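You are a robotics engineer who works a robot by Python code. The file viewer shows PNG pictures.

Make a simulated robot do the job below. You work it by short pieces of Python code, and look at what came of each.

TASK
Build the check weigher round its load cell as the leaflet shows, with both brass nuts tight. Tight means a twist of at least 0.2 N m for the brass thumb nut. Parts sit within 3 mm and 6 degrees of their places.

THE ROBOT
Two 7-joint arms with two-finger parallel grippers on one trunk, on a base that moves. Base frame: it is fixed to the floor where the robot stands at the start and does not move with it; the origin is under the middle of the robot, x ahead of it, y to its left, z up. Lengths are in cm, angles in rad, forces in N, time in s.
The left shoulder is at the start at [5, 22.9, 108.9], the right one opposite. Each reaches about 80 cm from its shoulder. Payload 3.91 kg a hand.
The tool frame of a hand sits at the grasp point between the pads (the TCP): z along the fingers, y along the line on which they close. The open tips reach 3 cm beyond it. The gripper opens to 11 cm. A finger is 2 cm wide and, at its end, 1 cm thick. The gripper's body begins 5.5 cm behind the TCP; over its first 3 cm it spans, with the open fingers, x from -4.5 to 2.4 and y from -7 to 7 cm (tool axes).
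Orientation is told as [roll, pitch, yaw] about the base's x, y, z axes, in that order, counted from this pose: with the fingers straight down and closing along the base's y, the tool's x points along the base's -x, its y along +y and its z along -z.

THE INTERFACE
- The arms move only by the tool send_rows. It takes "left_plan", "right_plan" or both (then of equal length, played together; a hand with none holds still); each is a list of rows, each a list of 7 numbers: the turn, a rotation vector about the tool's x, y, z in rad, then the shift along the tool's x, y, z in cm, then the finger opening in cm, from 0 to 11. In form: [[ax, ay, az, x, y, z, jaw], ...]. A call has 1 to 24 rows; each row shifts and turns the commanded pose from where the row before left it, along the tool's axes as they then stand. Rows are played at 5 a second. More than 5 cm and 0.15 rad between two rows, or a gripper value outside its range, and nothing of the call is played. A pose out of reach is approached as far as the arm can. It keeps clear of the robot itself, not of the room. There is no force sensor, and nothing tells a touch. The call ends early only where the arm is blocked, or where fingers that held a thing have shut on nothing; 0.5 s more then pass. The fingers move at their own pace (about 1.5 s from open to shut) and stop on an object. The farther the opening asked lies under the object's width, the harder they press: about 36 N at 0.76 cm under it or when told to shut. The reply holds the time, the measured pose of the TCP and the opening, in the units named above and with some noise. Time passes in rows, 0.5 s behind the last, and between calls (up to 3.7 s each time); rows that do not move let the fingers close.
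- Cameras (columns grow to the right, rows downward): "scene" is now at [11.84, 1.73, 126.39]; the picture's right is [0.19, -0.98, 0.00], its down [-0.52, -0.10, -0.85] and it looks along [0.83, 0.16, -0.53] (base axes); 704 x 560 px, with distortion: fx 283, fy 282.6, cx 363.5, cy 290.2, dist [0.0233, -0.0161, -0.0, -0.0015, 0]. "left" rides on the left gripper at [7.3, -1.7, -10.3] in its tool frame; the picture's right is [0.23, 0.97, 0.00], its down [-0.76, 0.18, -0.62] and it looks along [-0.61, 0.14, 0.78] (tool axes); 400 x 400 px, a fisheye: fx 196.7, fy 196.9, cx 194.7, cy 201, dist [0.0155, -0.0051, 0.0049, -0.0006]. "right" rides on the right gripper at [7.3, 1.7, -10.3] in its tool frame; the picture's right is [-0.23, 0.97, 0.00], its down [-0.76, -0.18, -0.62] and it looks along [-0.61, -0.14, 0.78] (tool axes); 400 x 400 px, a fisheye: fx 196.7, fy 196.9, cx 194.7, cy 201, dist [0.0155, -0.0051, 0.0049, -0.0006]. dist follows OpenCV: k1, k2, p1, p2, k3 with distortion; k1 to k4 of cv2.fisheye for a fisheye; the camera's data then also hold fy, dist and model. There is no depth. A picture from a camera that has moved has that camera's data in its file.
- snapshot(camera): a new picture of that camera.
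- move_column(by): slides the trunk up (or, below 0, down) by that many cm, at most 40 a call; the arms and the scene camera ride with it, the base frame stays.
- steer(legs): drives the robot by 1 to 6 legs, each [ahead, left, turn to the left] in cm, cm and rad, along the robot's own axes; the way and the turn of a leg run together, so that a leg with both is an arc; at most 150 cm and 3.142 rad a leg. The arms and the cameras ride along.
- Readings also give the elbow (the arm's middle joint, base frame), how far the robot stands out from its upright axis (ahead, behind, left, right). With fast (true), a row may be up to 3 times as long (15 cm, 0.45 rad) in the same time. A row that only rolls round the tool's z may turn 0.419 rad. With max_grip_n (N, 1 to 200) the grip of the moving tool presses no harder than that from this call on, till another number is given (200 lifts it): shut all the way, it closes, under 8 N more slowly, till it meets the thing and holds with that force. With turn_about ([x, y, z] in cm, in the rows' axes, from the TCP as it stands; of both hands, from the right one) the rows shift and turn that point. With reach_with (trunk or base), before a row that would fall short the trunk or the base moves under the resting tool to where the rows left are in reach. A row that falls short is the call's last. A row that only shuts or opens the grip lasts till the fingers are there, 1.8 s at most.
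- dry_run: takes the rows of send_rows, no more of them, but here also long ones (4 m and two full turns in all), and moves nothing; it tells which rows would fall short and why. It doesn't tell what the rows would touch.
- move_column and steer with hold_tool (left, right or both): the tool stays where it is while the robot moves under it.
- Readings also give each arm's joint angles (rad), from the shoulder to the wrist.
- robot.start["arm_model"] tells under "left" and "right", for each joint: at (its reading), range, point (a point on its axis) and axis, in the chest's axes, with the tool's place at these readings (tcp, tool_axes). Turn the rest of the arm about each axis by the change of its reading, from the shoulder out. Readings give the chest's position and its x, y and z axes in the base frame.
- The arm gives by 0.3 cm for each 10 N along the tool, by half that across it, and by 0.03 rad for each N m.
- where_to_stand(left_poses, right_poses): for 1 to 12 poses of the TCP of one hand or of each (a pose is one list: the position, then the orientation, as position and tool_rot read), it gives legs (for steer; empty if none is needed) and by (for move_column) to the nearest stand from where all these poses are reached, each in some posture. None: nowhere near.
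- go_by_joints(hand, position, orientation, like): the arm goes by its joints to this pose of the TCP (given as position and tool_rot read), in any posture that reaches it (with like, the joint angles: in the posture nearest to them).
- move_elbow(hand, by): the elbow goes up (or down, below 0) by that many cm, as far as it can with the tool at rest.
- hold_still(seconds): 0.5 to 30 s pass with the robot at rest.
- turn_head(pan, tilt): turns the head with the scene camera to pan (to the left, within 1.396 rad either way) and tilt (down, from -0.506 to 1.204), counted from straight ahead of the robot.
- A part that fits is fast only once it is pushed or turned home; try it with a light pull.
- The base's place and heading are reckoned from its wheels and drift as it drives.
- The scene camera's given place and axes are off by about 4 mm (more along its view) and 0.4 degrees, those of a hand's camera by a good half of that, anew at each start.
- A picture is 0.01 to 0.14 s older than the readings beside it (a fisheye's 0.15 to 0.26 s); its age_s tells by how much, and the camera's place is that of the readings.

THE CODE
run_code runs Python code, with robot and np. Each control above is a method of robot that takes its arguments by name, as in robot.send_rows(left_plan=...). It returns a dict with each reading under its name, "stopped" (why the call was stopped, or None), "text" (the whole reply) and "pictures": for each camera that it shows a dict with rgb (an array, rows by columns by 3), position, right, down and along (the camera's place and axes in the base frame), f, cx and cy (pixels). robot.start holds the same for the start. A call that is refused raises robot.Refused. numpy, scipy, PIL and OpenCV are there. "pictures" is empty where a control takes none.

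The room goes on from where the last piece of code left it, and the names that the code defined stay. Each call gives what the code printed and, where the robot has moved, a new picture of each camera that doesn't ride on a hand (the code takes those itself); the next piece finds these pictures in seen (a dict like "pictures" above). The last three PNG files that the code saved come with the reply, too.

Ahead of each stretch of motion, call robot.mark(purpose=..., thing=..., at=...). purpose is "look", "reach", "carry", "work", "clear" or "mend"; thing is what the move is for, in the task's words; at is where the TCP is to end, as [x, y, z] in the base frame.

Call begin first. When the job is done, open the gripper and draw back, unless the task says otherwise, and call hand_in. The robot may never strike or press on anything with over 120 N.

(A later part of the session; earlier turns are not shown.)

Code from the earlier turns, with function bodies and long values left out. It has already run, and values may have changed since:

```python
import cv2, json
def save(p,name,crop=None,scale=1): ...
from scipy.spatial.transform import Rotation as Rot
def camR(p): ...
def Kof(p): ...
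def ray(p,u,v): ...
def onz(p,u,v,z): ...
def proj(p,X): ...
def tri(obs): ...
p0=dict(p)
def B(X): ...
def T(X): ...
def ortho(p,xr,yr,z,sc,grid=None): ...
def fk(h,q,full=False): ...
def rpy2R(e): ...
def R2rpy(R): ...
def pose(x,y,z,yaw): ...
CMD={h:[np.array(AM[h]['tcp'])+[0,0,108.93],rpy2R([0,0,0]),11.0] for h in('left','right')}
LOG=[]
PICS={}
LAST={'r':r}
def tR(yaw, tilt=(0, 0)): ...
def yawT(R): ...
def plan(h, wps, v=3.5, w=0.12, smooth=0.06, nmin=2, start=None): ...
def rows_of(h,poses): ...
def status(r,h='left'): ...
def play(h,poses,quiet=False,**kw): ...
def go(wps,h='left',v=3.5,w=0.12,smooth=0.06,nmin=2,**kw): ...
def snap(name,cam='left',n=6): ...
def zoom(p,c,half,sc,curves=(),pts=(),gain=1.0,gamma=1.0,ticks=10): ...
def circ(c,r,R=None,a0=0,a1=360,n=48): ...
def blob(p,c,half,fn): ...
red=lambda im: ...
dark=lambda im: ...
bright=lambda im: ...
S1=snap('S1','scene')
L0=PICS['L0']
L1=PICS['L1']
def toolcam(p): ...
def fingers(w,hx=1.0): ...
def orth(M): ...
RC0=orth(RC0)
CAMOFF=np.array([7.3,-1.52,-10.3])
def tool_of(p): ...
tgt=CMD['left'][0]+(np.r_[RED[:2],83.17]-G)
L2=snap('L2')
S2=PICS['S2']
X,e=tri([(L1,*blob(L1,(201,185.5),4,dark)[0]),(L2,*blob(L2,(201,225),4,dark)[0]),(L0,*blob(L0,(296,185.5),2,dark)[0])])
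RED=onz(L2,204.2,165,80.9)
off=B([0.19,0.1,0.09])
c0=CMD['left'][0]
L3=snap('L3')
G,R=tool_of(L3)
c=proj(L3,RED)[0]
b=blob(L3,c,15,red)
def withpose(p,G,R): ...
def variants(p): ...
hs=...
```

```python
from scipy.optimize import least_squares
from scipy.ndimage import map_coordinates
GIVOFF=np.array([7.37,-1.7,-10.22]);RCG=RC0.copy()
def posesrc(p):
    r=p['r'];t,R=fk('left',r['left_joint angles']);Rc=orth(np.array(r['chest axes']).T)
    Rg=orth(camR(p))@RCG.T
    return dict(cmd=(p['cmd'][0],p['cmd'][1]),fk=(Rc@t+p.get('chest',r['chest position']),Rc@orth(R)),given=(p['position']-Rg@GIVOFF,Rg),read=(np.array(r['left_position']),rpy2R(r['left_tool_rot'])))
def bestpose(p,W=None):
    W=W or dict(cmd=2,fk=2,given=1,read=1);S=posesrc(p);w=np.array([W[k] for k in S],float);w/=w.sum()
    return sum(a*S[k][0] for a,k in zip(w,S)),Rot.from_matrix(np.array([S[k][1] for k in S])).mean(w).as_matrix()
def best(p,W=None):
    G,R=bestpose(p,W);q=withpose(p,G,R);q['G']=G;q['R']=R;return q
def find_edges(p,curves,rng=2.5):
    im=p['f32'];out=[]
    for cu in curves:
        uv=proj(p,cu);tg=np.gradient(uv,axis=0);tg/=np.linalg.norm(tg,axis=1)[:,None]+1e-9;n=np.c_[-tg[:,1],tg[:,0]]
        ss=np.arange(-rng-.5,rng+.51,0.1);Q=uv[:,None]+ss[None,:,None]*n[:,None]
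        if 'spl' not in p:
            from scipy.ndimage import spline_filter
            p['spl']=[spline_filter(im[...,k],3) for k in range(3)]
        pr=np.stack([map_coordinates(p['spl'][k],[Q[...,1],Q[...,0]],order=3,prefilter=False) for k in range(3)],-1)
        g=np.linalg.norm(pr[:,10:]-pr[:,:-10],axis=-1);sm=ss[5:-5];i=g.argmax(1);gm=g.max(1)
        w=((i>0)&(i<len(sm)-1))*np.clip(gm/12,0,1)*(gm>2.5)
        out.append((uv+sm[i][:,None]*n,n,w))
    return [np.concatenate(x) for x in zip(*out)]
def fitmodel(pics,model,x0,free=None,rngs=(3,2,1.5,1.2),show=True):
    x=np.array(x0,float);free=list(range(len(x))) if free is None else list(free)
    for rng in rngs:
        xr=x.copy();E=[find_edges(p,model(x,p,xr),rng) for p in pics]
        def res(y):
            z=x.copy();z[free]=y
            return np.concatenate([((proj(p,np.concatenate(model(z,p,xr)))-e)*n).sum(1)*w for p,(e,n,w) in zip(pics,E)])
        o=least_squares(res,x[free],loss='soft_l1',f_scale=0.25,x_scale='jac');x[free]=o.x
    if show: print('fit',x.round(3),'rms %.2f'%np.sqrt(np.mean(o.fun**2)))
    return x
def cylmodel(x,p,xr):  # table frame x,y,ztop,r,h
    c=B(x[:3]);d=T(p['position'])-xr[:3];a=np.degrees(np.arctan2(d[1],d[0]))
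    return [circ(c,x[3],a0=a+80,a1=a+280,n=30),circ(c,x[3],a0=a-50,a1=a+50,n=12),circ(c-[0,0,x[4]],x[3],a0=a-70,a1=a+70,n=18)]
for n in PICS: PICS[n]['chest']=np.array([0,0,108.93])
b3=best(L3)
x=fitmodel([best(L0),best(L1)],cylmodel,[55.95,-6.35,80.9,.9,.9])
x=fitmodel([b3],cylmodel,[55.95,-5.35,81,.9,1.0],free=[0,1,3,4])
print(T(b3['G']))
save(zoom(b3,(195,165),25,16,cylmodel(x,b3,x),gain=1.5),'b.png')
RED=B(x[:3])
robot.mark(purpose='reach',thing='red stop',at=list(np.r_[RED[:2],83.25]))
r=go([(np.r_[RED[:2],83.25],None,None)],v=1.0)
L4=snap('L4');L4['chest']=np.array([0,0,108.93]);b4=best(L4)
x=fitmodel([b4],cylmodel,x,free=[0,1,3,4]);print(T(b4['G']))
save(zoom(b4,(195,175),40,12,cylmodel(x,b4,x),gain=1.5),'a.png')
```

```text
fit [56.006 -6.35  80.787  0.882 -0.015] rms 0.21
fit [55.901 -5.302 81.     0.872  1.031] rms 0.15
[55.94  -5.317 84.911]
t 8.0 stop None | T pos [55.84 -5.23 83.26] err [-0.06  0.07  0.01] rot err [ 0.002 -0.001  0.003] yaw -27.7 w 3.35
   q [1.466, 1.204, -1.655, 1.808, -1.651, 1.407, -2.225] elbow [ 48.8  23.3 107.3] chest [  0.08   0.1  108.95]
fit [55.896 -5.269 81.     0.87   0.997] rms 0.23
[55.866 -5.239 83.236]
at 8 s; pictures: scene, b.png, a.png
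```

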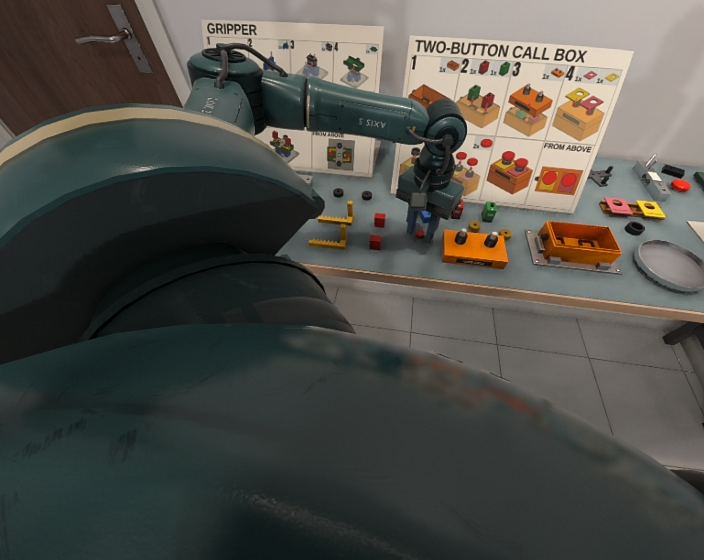

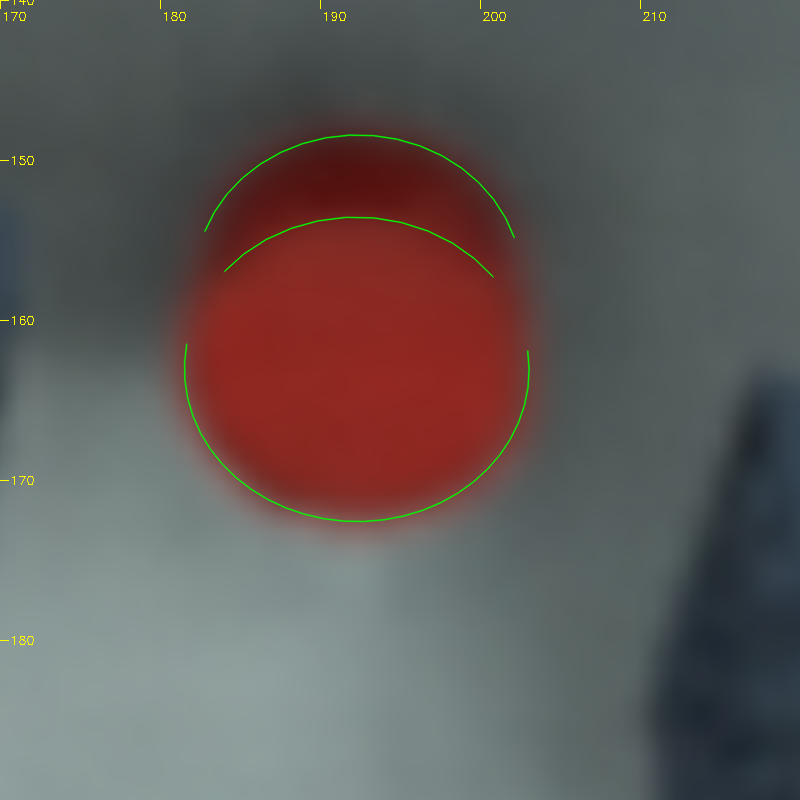

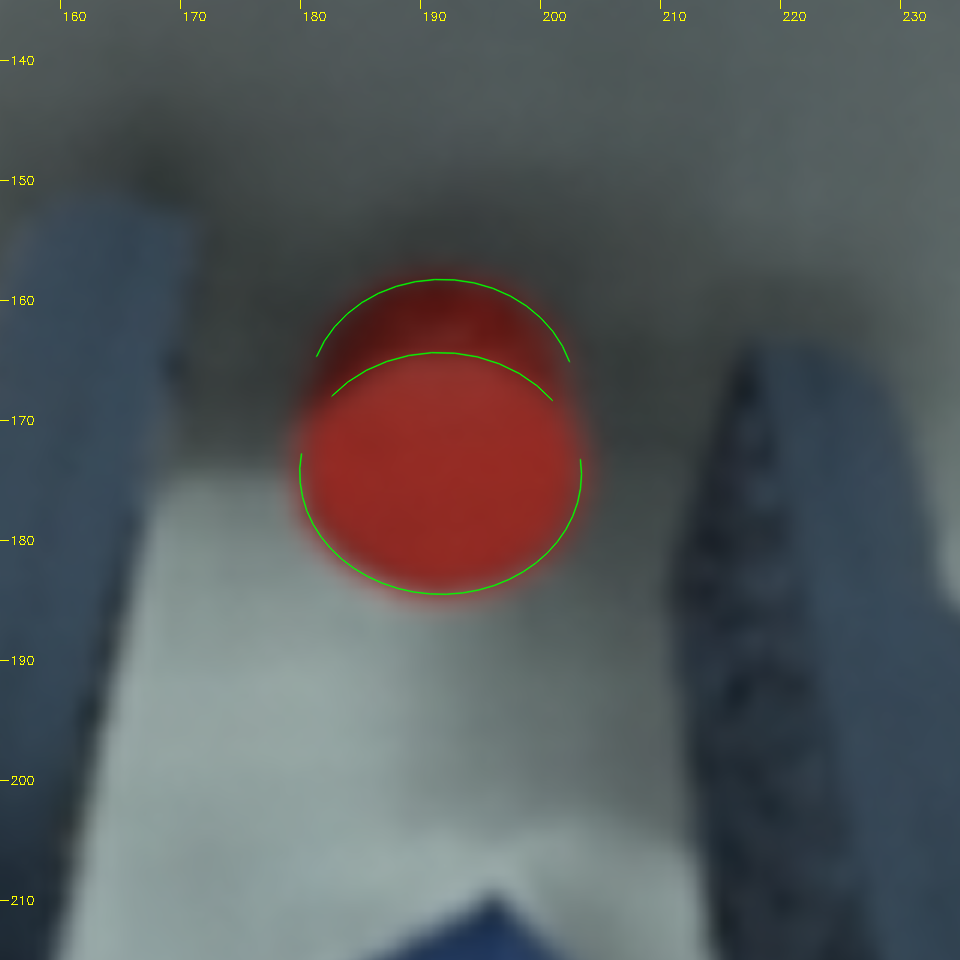

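```python
def jaw(w,h='left',**kw):
    c=CMD[h];return play(h,[(c[0],c[1],float(w))],**kw)
r=jaw(0,max_grip_n=15)
L5=snap('L5');L5['chest']=np.array([0,0,108.93]);b5=best(L5)
x=fitmodel([b5],cylmodel,x,free=[0,1]);print(T(b5['G']))
RED_in=b5['R'].T@(B(x[:3])-b5['G']);print('in hand',RED_in)
save(zoom(b5,(195,175),40,12,cylmodel(x,b5,x),gain=1.5),'a.png')
for P in [[pose(92,-92,83,0)],[pose(98,-92,83,0)],[pose(102,-80,83,0)],[pose(106,-80,83,0)],[pose(110,-80,83,0)]]:
    a=robot.where_to_stand(left_poses=P)
    try: print(a['legs'],a['by'],T([a['legs'][0][0],a['legs'][0][1],0]))
    except Exception as e: print(a['text'])
for X in (80,86,90,94):
    a=robot.where_to_stand(left_poses=[pose(X,-50,95,0)],right_poses=[pose(X,-90,95,0)])
    try: print(X,a['legs'],a['by'],T([a['legs'][0][0],a['legs'][0][1],0]))
    except Exception as e: print(X,a['text'])
```

```text
t 9.4 stop None | T pos [55.84 -5.23 83.26] err [-0.06  0.07  0.01] rot err [ 0.002 -0.001  0.003] yaw -27.7 w 1.77
   q [1.466, 1.204, -1.655, 1.808, -1.651, 1.407, -2.225] elbow [ 48.8  23.3 107.3] chest [  0.08   0.1  108.95]
fit [55.914 -5.276 81.     0.87   0.997] rms 0.27
[55.865 -5.237 83.237]
in hand [-0.064 -0.015  2.237]
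[[75.0, -45.0, 0.0], [0.0, 0.0, -0.524]] 0.0 [ 21.162 -84.866   0.   ]
[[82.5, -45.0, 0.0], [0.0, 0.0, -0.524]] -20.0 [ 26.462 -90.172   0.   ]
[[75.0, -37.5, 0.0], [0.0, 0.0, -0.524]] -20.0 [ 26.469 -79.565   0.   ]
[[75.0, -37.5, 0.0], [0.0, 0.0, -0.524]] -20.0 [ 26.469 -79.565   0.   ]
legs: None
by: None
80 [[60.0, -22.5, 0.0], [0.0, 0.0, 0.524]] 0.0 [ 26.481 -58.352   0.   ]
86 legs: None
by: None
90 legs: None
by: None
94 legs: None
by: None
at 9 s; pictures: scene, a.png
```

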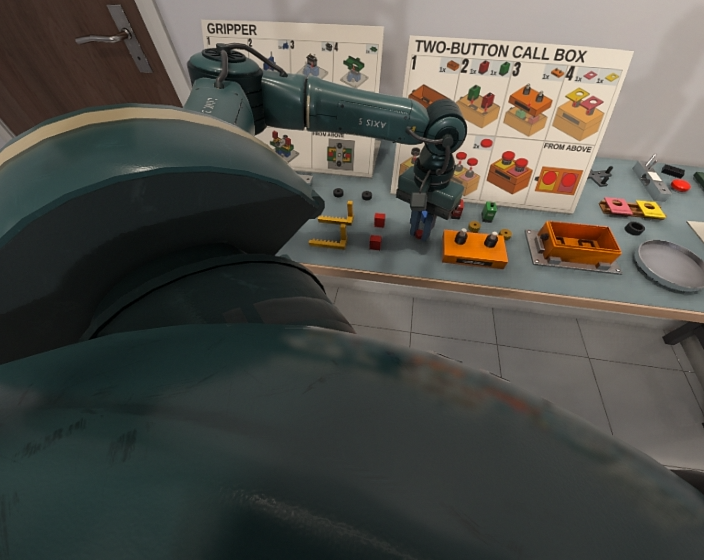

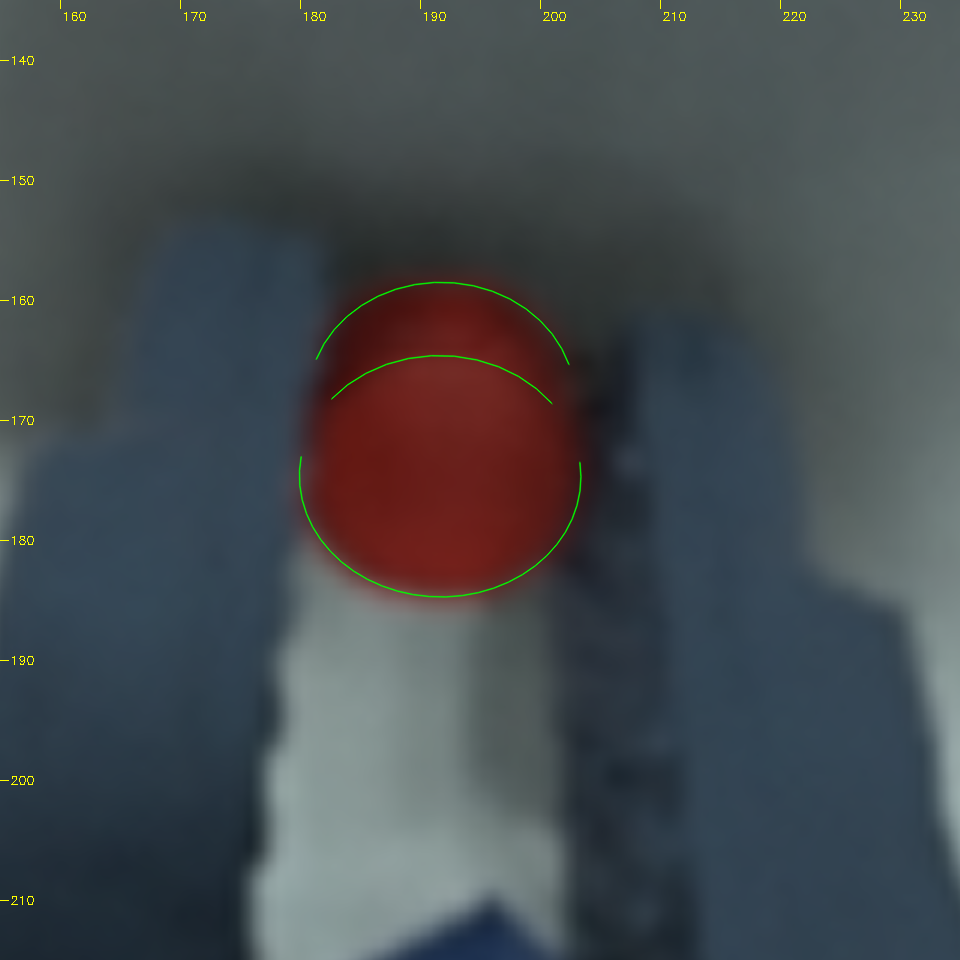

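```python
def play2(PL,PR,**kw):
    n=max(len(PL),len(PR));PL=PL+[PL[-1]]*(n-len(PL));PR=PR+[PR[-1]]*(n-len(PR))
    r=robot.send_rows(left_plan=rows_of('left',PL),right_plan=rows_of('right',PR),**kw)
    CMD['left']=list(PL[-1]);CMD['right']=list(PR[-1]);LOG.append(('left',list(CMD['left']),r));status(r,'left');status(r,'right');return r
robot.mark(purpose='carry',thing='red stop',at=list(B([86,-92,84.2])))
PL=plan('left',[(B([55.9,-5.3,114]),None,None)],v=4.2)
PR=plan('right',[([42,-20,110],None,None)],nmin=len(PL))
r=play2(PL,PR);print(r['stands out'])
```

```text
t 12.1 stop None | T pos [ 55.96  -5.12 114.13] err [0.06 0.18 0.13] rot err [ 0.002 -0.001  0.003] yaw -27.7 w 1.77
   q [2.225, 1.021, -1.702, 1.52, -1.237, 2.014, -2.288] elbow [ 48.   20.5 119.7] chest [  0.06  -0.06 108.99]
t 12.1 stop None | T pos [ 15.58 -43.9  110.11] err [ 0.05 -0.05  0.11] rot err [0.    0.    0.001] yaw -45.0 w 11.03
   q [2.079, 0.789, -1.585, 1.752, -1.147, 1.838, -2.124] elbow [-13.  -48.6 120.3] chest [  0.06  -0.06 108.99]
[48.0, 29.5, 54.6, 49.7]
at 12 s; pictures: scene
```

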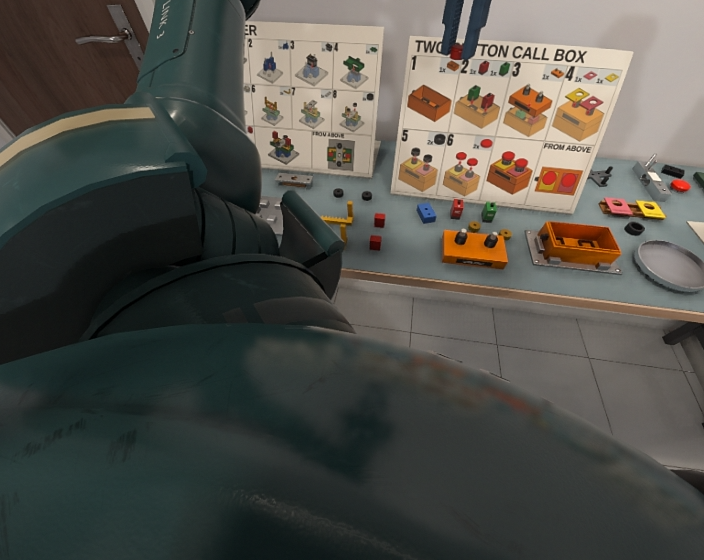

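```python
snap('L6')
def robopose(r): return np.array(r['robot x, y, heading'])
def drive(legs,**kw):
    a=robopose(LAST['r']);r=robot.steer(legs=legs,**kw);b=robopose(r)
    Rz=Rot.from_euler('z',b[2]-a[2]).as_matrix()
    for h in CMD:
        if kw.get('hold_tool') in(h,'both'): continue
        CMD[h][0]=Rz@(CMD[h][0]-np.r_[a[:2],0])+np.r_[b[:2],0];CMD[h][1]=Rz@CMD[h][1]
    print('base',T(np.r_[b[:2],0]),b);status(r);return r
g=B([23.5,-75,0])
r=drive([[float(g[0]),float(g[1]),0.0]]);print(r['text'])
robot.mark(purpose='look',thing='leaflet',at=list(CMD['left'][0]))
r=robot.turn_head(pan=0.45,tilt=0.75);LAST['r']=r
S3=snap('S3','scene',10);save(S3,'a.png',scale=2)
L7=snap('L7',n=10);save(L7,'b.png',scale=3)
```

```text
base [ 23.141 -74.451   0.   ] [ 69.03  -36.24   -0.008]
t 16.3 stop None | T pos [ 78.93 -80.27 114.11] err [ 0.05 -0.33  0.11] rot err [ 0.003 -0.001  0.001] yaw -28.1 w 1.77
   q [2.224, 1.023, -1.7, 1.52, -1.237, 2.014, -2.286] elbow [ 71.1 -54.4 119.4] chest [ 23.04 -74.37 109.01]
time: 16.3
left_position: [112.57, -0.88, 114.11]
left_tool_rot: [0.003, 0.0, 0.295]
left_width: 1.77
left_joint angles: [2.224, 1.023, -1.7, 1.52, -1.237, 2.014, -2.286]
left_elbow: [88.75, 11.82, 119.45]
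right_position: [110.75, -56.69, 110.03]
right_tool_rot: [-0.001, -0.001, -0.009]
right_width: 11.03
right_joint angles: [2.077, 0.791, -1.585, 1.754, -1.147, 1.838, -2.122]
right_elbow: [94.16, -80.03, 120.34]
trunk travel left (down, up): [-31.0, 19.3]
robot x, y, heading: [69.03, -36.24, -0.008]
stands out: [47.9, 29.5, 54.6, 49.7]
chest position: [68.9, -36.26, 109.01]
chest axes: [[1.0, -0.0088, 0.0006], [0.0088, 1.0, -0.0003], [-0.0006, 0.0003, 1.0]]
head pan, tilt: [0.948, 0.948]
at 18 s; pictures: scene, a.png, b.png
```

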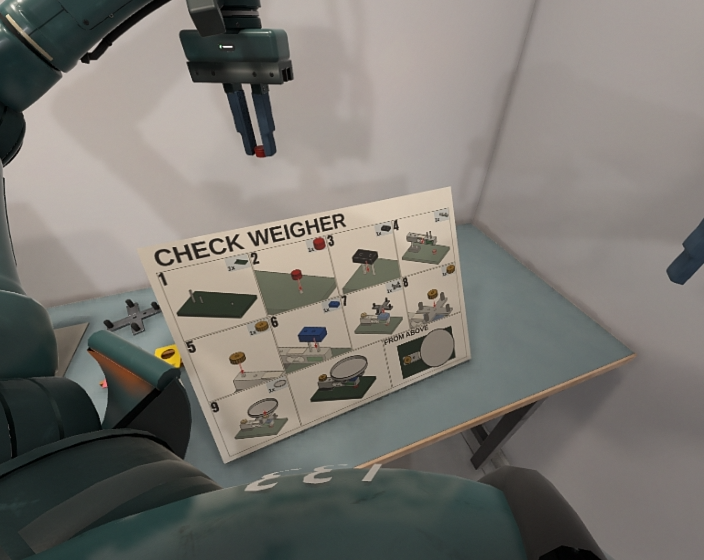

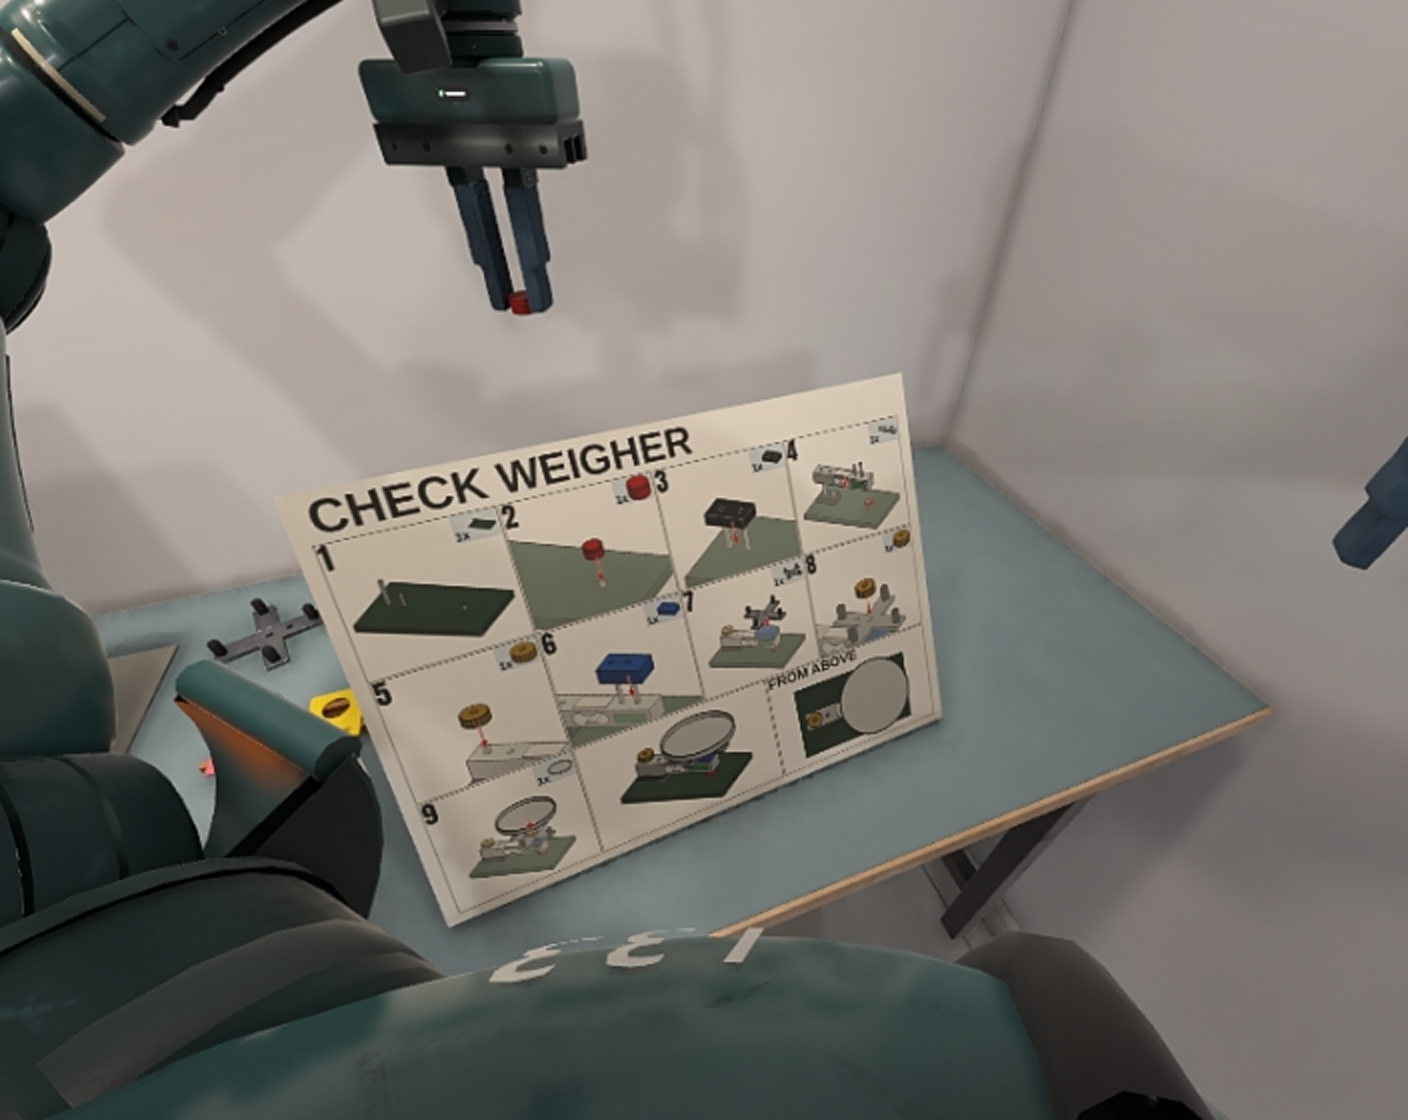

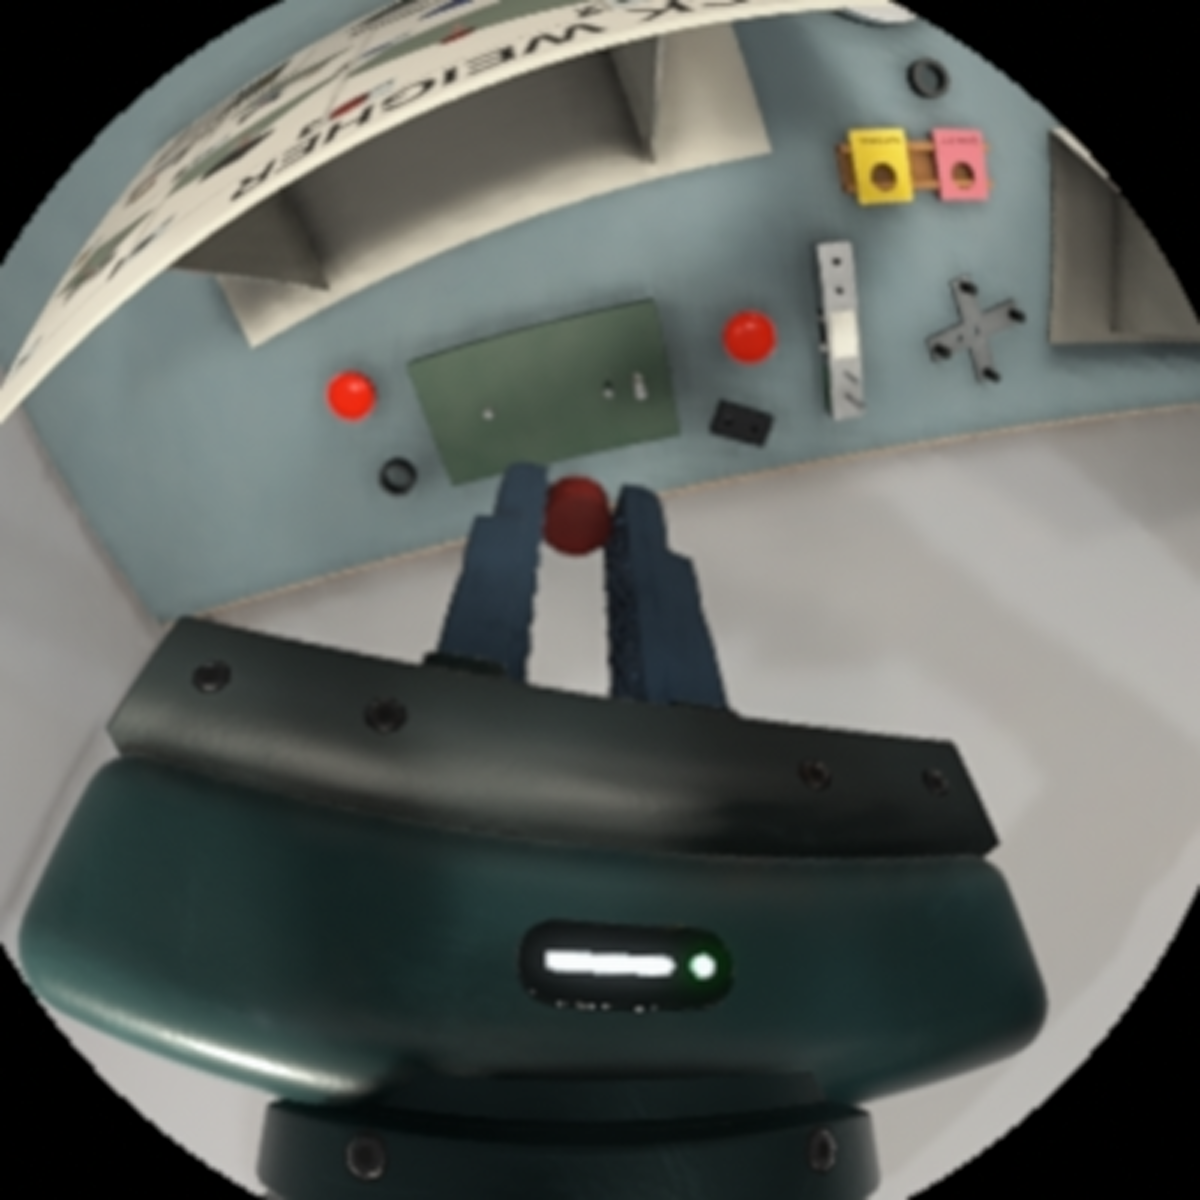

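```python
def und(p,uv): return cv2.undistortPoints(np.array(uv,float).reshape(-1,1,2),Kof(p),np.array(p['dist'],float)).reshape(-1,2)
cs=[(137.5,248.3),(450.8,186.3),(470.6,359),(225,463)]
Wd,Hd=2100,1500
H=cv2.getPerspectiveTransform(np.float32([[0,0],[Wd,0],[Wd,Hd],[0,Hd]]),np.float32(und(S3,cs)))
U,V=np.meshgrid(np.arange(Wd),np.arange(Hd));n=np.stack([U,V,np.ones_like(U)],-1).reshape(-1,3)@H.T;n/=n[:,2:]
r2=n[:,0]**2+n[:,1]**2;k1,k2,p1_,p2_,k3=S3['dist'];f=1+k1*r2+k2*r2**2
mu=(n[:,0]*f+2*p1_*n[:,0]*n[:,1]+p2_*(r2+2*n[:,0]**2))*S3['f']+S3['cx'];mv=(n[:,1]*f+p1_*(r2+2*n[:,1]**2)+2*p2_*n[:,0]*n[:,1])*S3['fy']+S3['cy']
LF=np.clip(cv2.remap(S3['f32'],mu.reshape(Hd,Wd).astype(np.float32),mv.reshape(Hd,Wd).astype(np.float32),cv2.INTER_LANCZOS4)*1.25,0,255)
save(LF[100:1080,:1100],'a.png');save(LF[100:1080,1000:],'b.png');save(LF[980:],'c.png',scale=0.75)
print([T(onz(S3,*uv,80)).round(1) for uv in cs[2:]],T(onz(S3,636,355,80)),T(onz(S3,472,223,80)))
```

```text
[array([  54.2, -107.9,   80. ]), array([ 51.5, -65.6,  80. ])] [  44.555 -137.318   80.   ] [  95.665 -137.64    80.   ]
at 18 s; pictures: a.png, b.png, c.png
```

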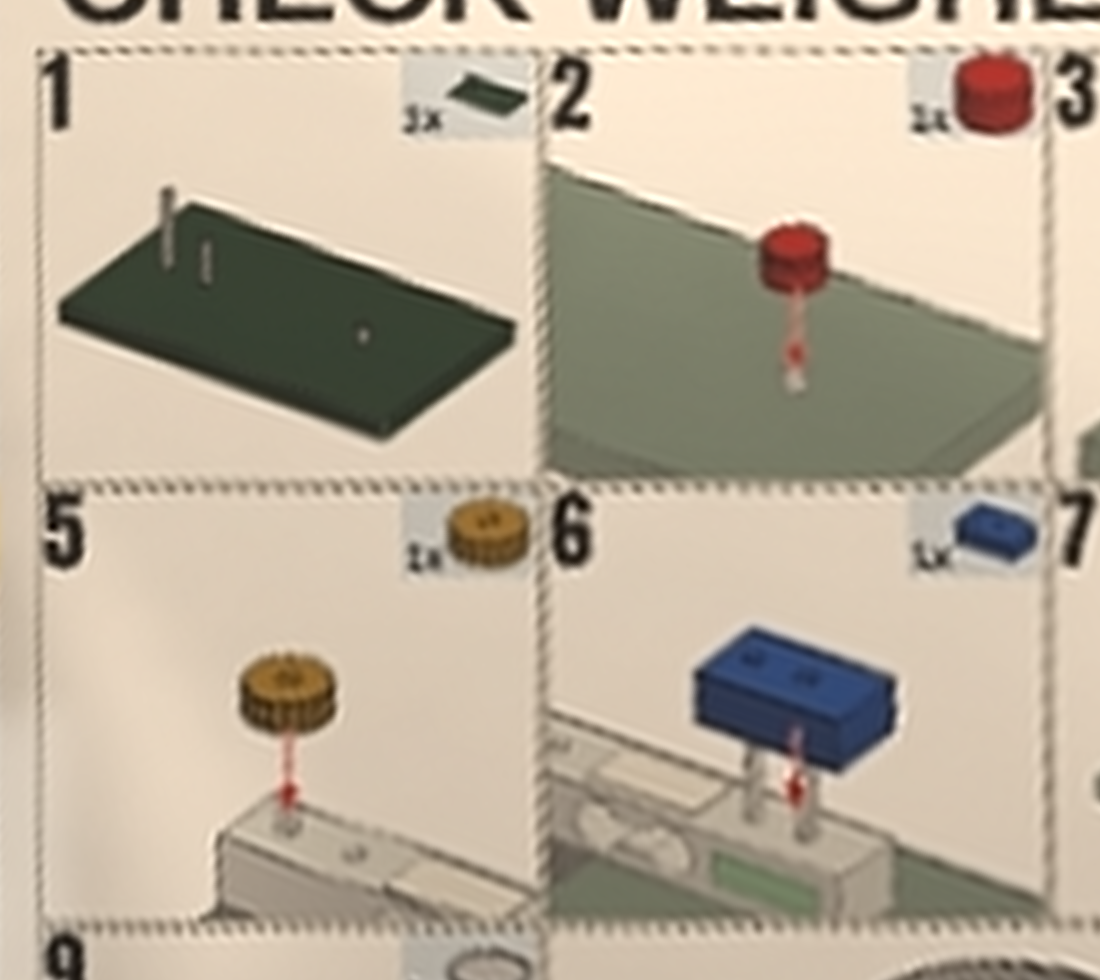

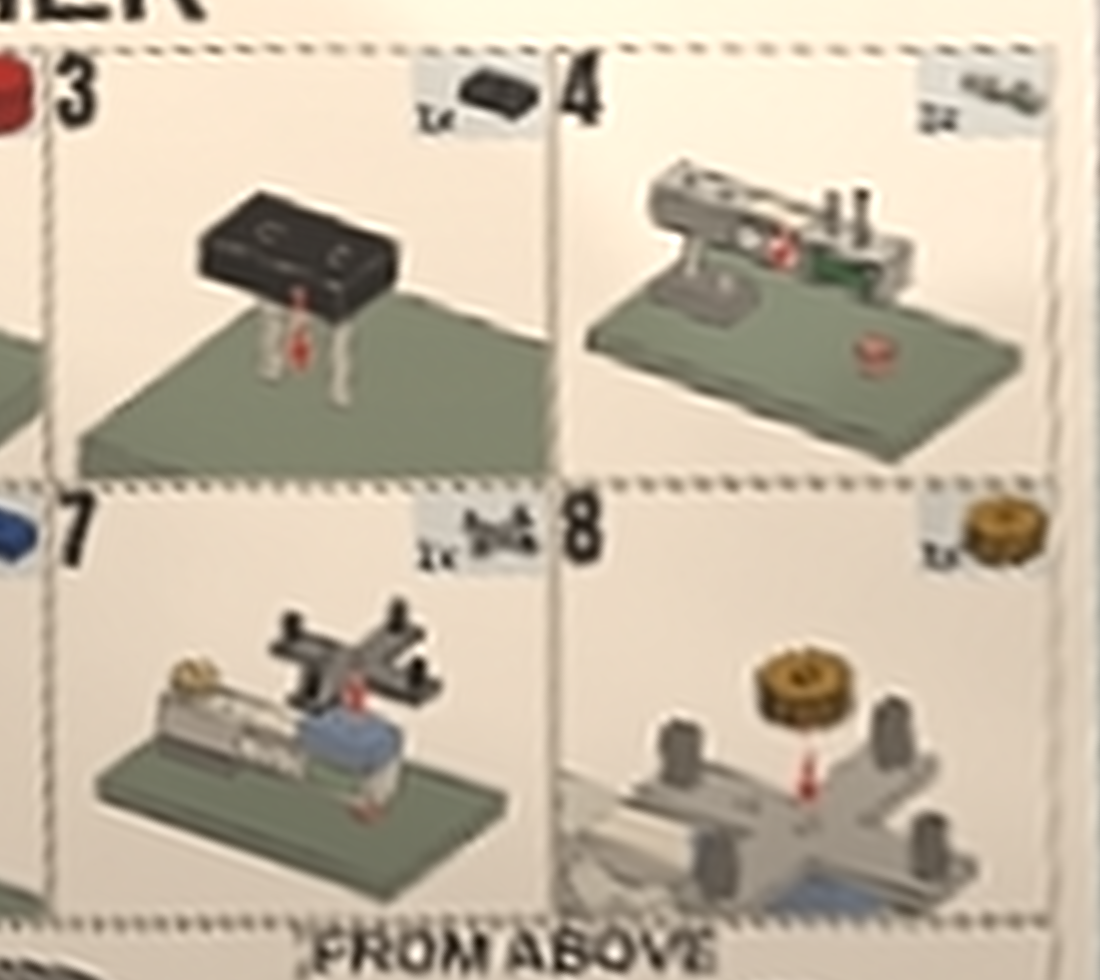

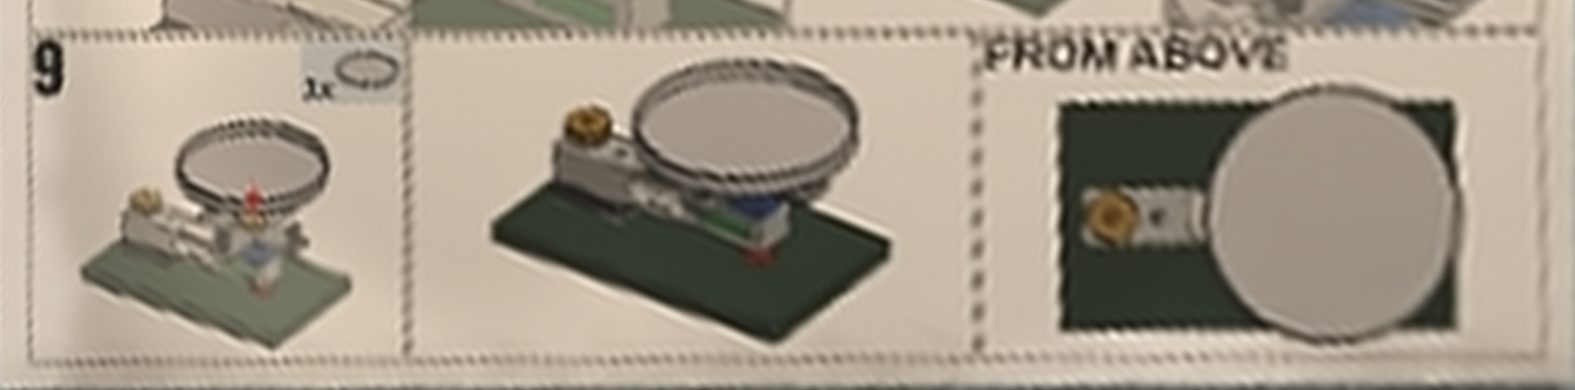

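```python
WM=dict(cmd=0,fk=2,given=1,read=1)
b7=best(L7,WM)
save(ortho(b7,(65,100),(-105,-36),81,18,5),'a.png')
print('leaflet top',[T(tri([(S3,*a),(p0,*b)])[0]) for a,b in(((137.5,248.3),(424,199.5)),((450.8,186.3),(505,181)))])
robot.mark(purpose='carry',thing='red stop',at=list(B([86,-91,84.2])))
r=robot.move_column(by=18,hold_tool='left');status(r);print(r['text'])
CMD['right'][0]=np.array(r['right_position'])
L8=snap('L8')
for n in('L7','L8'):
    for k,(G,R) in posesrc(PICS[n]).items(): print(n,k,T(G),R2rpy(R))
```

```text
leaflet top [array([ 65.809, -65.014, 106.755]), array([  68.496, -106.335,  106.745])]
t 21.7 stop the arm was blocked (the scanner: something stands in the trunk's way); the commanded pose is now the measured one | T pos [ 79.05 -80.11 113.87] err [ 0.17 -0.17 -0.13] rot err [0.004 0.    0.001] yaw -28.1 w 1.77
   q [2.014, 1.182, -1.819, 1.784, -1.375, 1.7, -2.244] elbow [ 71.4 -51.2 129. ] chest [ 23.08 -74.59 123.48]
time: 21.7
left_position: [112.54, -0.68, 113.87]
left_tool_rot: [0.003, 0.002, 0.295]
left_width: 1.77
left_joint angles: [2.014, 1.182, -1.819, 1.784, -1.375, 1.7, -2.244]
left_elbow: [86.68, 14.34, 128.99]
right_position: [110.87, -56.59, 124.64]
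right_tool_rot: [-0.001, -0.001, -0.009]
right_width: 11.03
right_joint angles: [2.079, 0.789, -1.581, 1.751, -1.145, 1.843, -2.122]
right_elbow: [94.42, -80.04, 134.75]
trunk travel left (down, up): [-45.8, 4.5]
robot x, y, heading: [69.07, -36.26, -0.008]
stands out: [47.9, 29.5, 57.3, 49.6]
chest position: [69.08, -36.38, 123.48]
chest axes: [[1.0, -0.0089, 0.0], [0.0089, 1.0, 0.0], [0.0, 0.0, 1.0]]
head pan, tilt: [0.45, 0.75]
stopped: the arm was blocked (the scanner: something stands in the trunk's way); the commanded pose is now the measured one
L7 cmd [ 78.875 -79.937 114.   ] [0.    0.    0.294]
L7 fk [ 79.027 -80.291 114.088] [0.002 0.001 0.295]
L7 given [ 78.97  -80.327 114.049] [0.003 0.001 0.293]
L7 read [ 79.063 -80.135 113.89 ] [0.003 0.002 0.295]
L8 cmd [ 78.875 -79.937 114.   ] [0.    0.    0.294]
L8 fk [ 78.907 -80.221 113.975] [0.004 0.002 0.295]
L8 given [ 78.961 -80.305 114.027] [0.002 0.001 0.293]
L8 read [ 79.049 -80.106 113.87 ] [0.003 0.002 0.295]
at 22 s; pictures: scene, a.png
```

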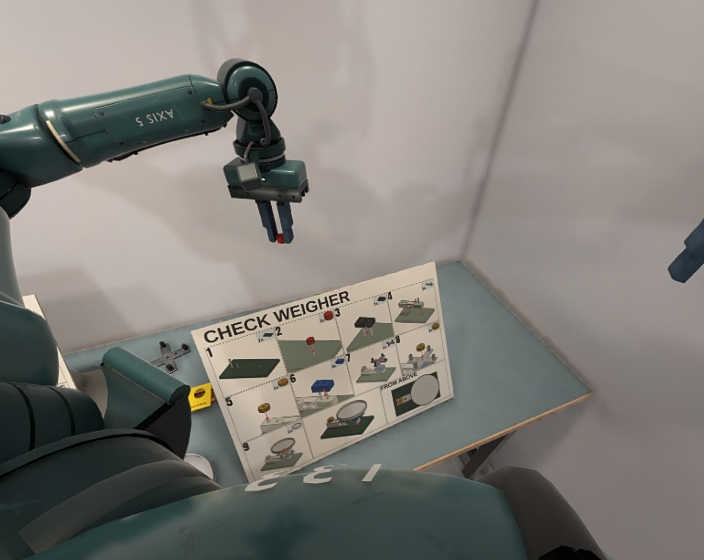

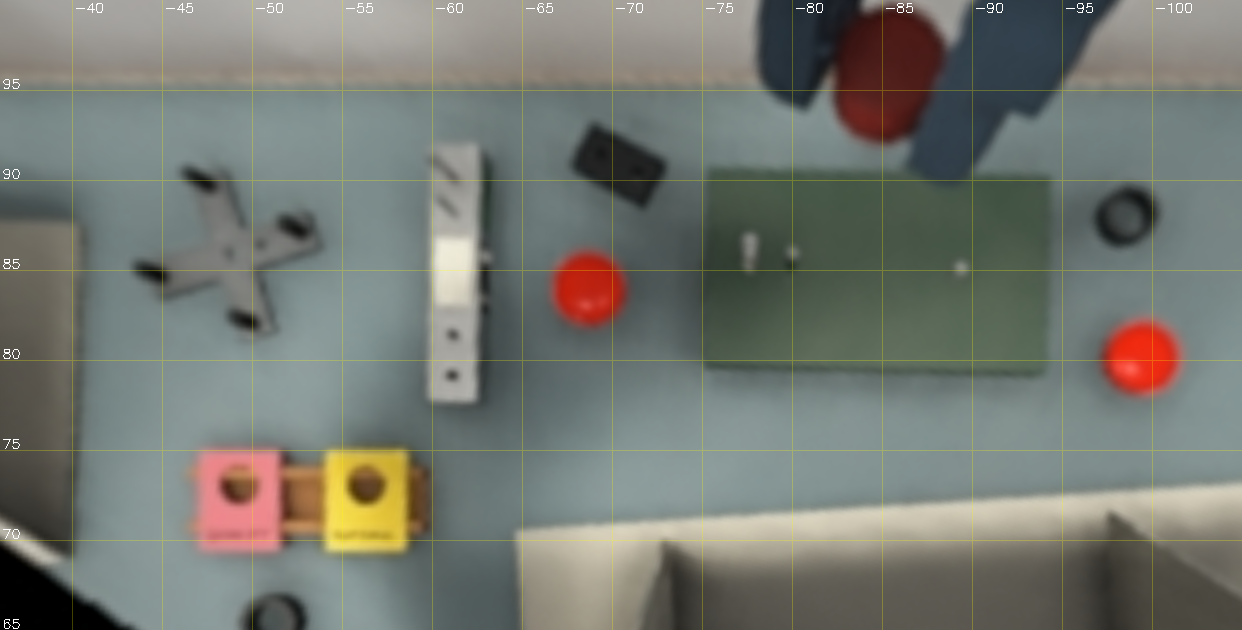

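```python
def resync(p,W=None):
    G,R=bestpose(p,W or WM);CMD['left'][0]=G;CMD['left'][1]=R;p['cmd']=list(CMD['left'])
CMD['left'][0]=B([78.97,-80.25,114.02]);CMD['left'][1]=rpy2R([0.0027,0.001,0.2942])
for n in('L7','L8'): PICS[n]['cmd']=list(CMD['left'])
def quad(a,b,c,d,n=30):
    u=np.linspace(0,1,n)[:,None,None];v=np.linspace(0,1,n)[None,:,None];a,b,c,d=map(np.array,(a,b,c,d))
    return B(((a*(1-u)+b*u)*(1-v)+(d*(1-u)+c*u)*v).reshape(-1,3))
OBS={'leaf':quad([51.5,-65.3,80],[54.2,-107.5,80],[68.8,-106.5,106.8],[66.2,-64.5,106.8]),'call':quad([69.5,-40,80],[70,2.5,80],[84.5,2.5,106.8],[84,-40,106.8])}
def segd(P,a,b):
    t=np.clip((P-a)@(b-a)/((b-a)@(b-a)),0,1);return np.linalg.norm(P-a-t[:,None]*(b-a),axis=1).min()
def clear(r):
    t,R,pts,ax=fk('left',r['left_joint angles'],True);Rc=np.array(r['chest axes']).T;W=pts@Rc.T+r['chest position']
    print('   axis distance',{k:(round(segd(P,W[1],W[3]),1),round(segd(P,W[3],W[5]),1)) for k,P in OBS.items()})
r=go([(B([84.5,-88,98]),tR(-15),None)]);clear(r);L9=snap('L9')
save(L9,'a.png',scale=3)
```

```text
t 23.7 stop None | T pos [ 84.49 -88.01  98.03] err [-0.01 -0.01  0.03] rot err [-0.005 -0.001 -0.   ] yaw -15.0 w 1.77
   q [1.648, 0.895, -1.909, 1.393, -1.47, 1.304, -2.133] elbow [ 74.  -60.5 124.6] chest [ 23.15 -74.49 123.86]
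   axis distance {'leaf': (np.float64(18.1), np.float64(18.9)), 'call': (np.float64(29.3), np.float64(29.3))}
at 24 s; pictures: scene, a.png
```

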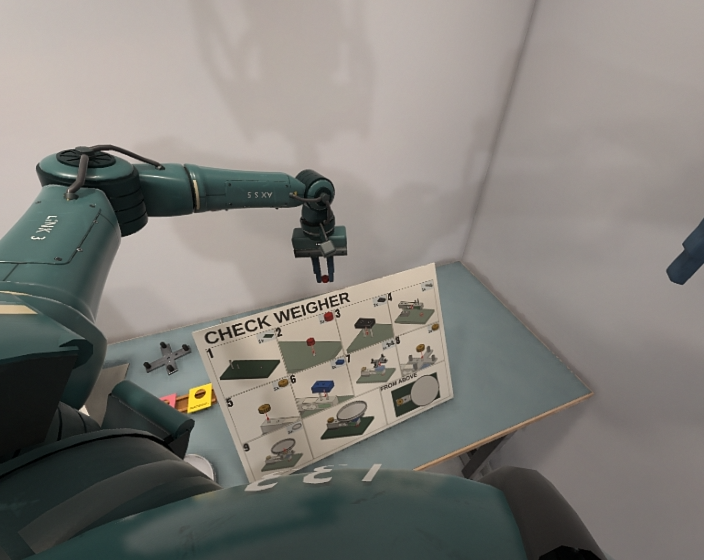

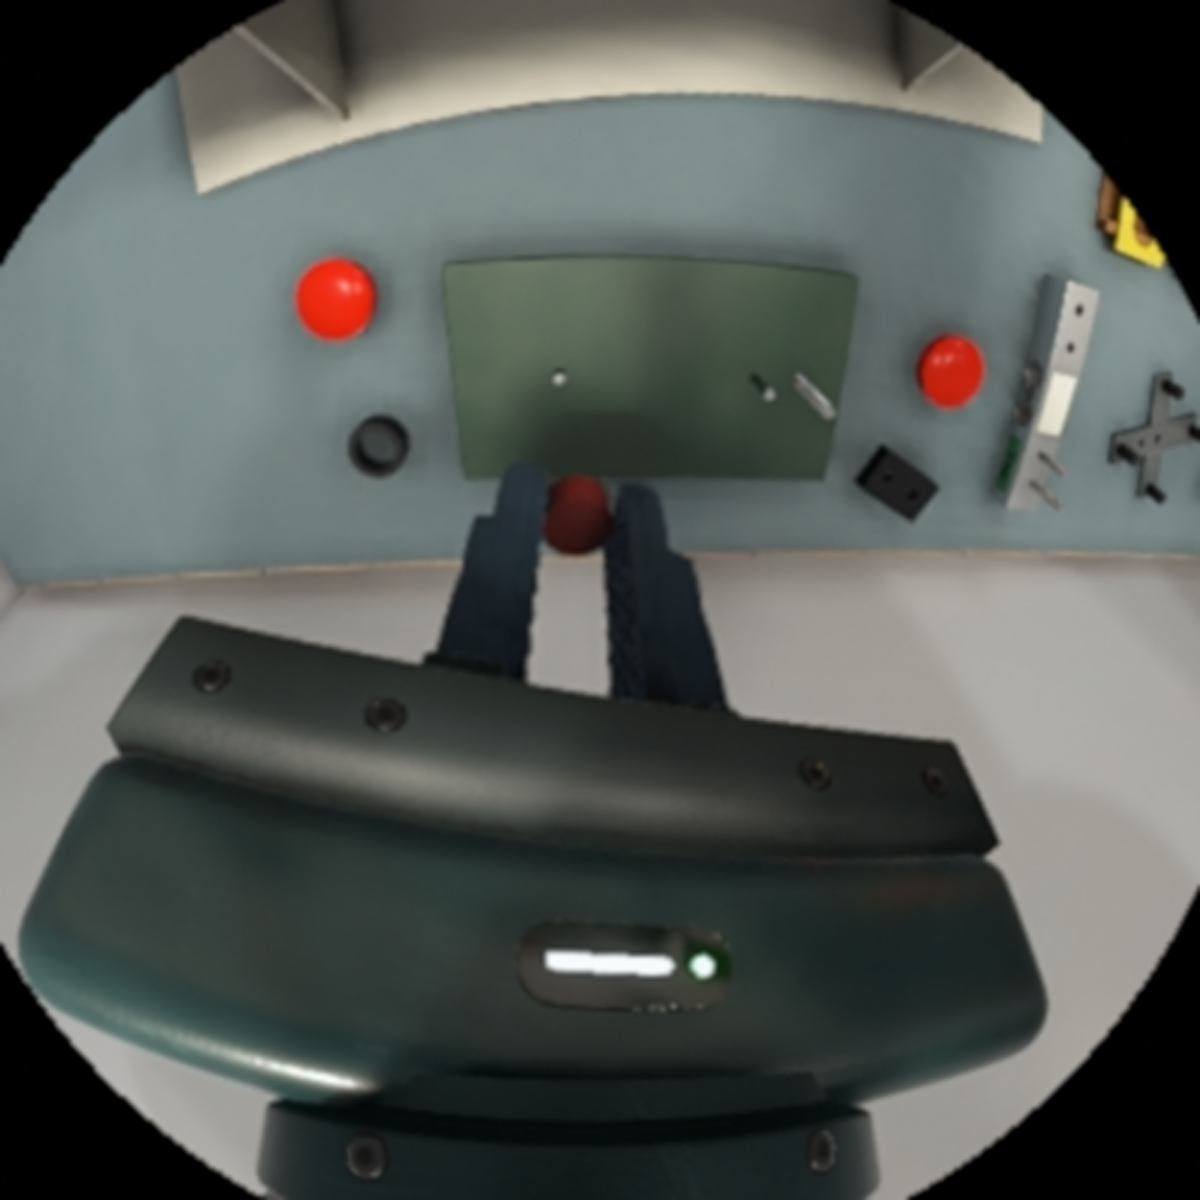

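```python
b8,b9=best(L8),best(L9)
X,e=tri([(b8,*blob(b8,(162,137.5),4,bright)[0]),(b9,*blob(b9,(186,126),4,bright)[0])]);print(T(X),e)
r=go([(np.r_[X[:2],88.3],tR(-10),None)],v=2.5);clear(r);L10=snap('L10')
for n in('L9','L10'):
    for k,(G,R) in posesrc(PICS[n]).items(): print(n,k,T(G),R2rpy(R).round(4).tolist())
b10=best(L10);save(L10,'a.png',scale=3)
save(np.hstack([zoom(b10,proj(b10,X)[0],(15,30),14),zoom(b10,proj(b10,B([85,-78.8,83]))[0],30,14)]),'b.png')
```

```text
[ 84.768 -89.029  82.287] [array([0.1, 0.2]), array([-0. , -0.4])]
t 25.3 stop None | T pos [ 84.65 -89.04  88.39] err [-0.12 -0.01  0.09] rot err [-0.002  0.003 -0.   ] yaw -10.0 w 1.77
   q [1.456, 0.778, -1.946, 1.213, -1.484, 1.114, -2.093] elbow [ 73.8 -64.3 120.5] chest [ 23.11 -74.46 123.91]
   axis distance {'leaf': (np.float64(14.5), np.float64(14.2)), 'call': (np.float64(29.6), np.float64(29.6))}
L9 cmd [ 84.5 -88.   98. ] [0.0, 0.0, 0.5242]
L9 fk [ 84.477 -87.992  98.173] [-0.003, -0.0006, 0.5233]
L9 given [ 84.516 -87.982  98.02 ] [-0.0033, -0.0008, 0.5236]
L9 read [ 84.489 -88.015  98.03 ] [-0.005, -0.002, 0.524]
L10 cmd [ 84.768 -89.029  88.3  ] [0.0, 0.0, 0.6115]
L10 fk [ 84.773 -89.002  88.469] [-0.0017, -0.0003, 0.6092]
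L10 given [ 84.815 -88.999  88.268] [-0.0031, 0.0009, 0.6083]
L10 read [ 84.651 -89.04   88.39 ] [-0.003, 0.003, 0.611]
at 25 s; pictures: scene, a.png, b.png
```

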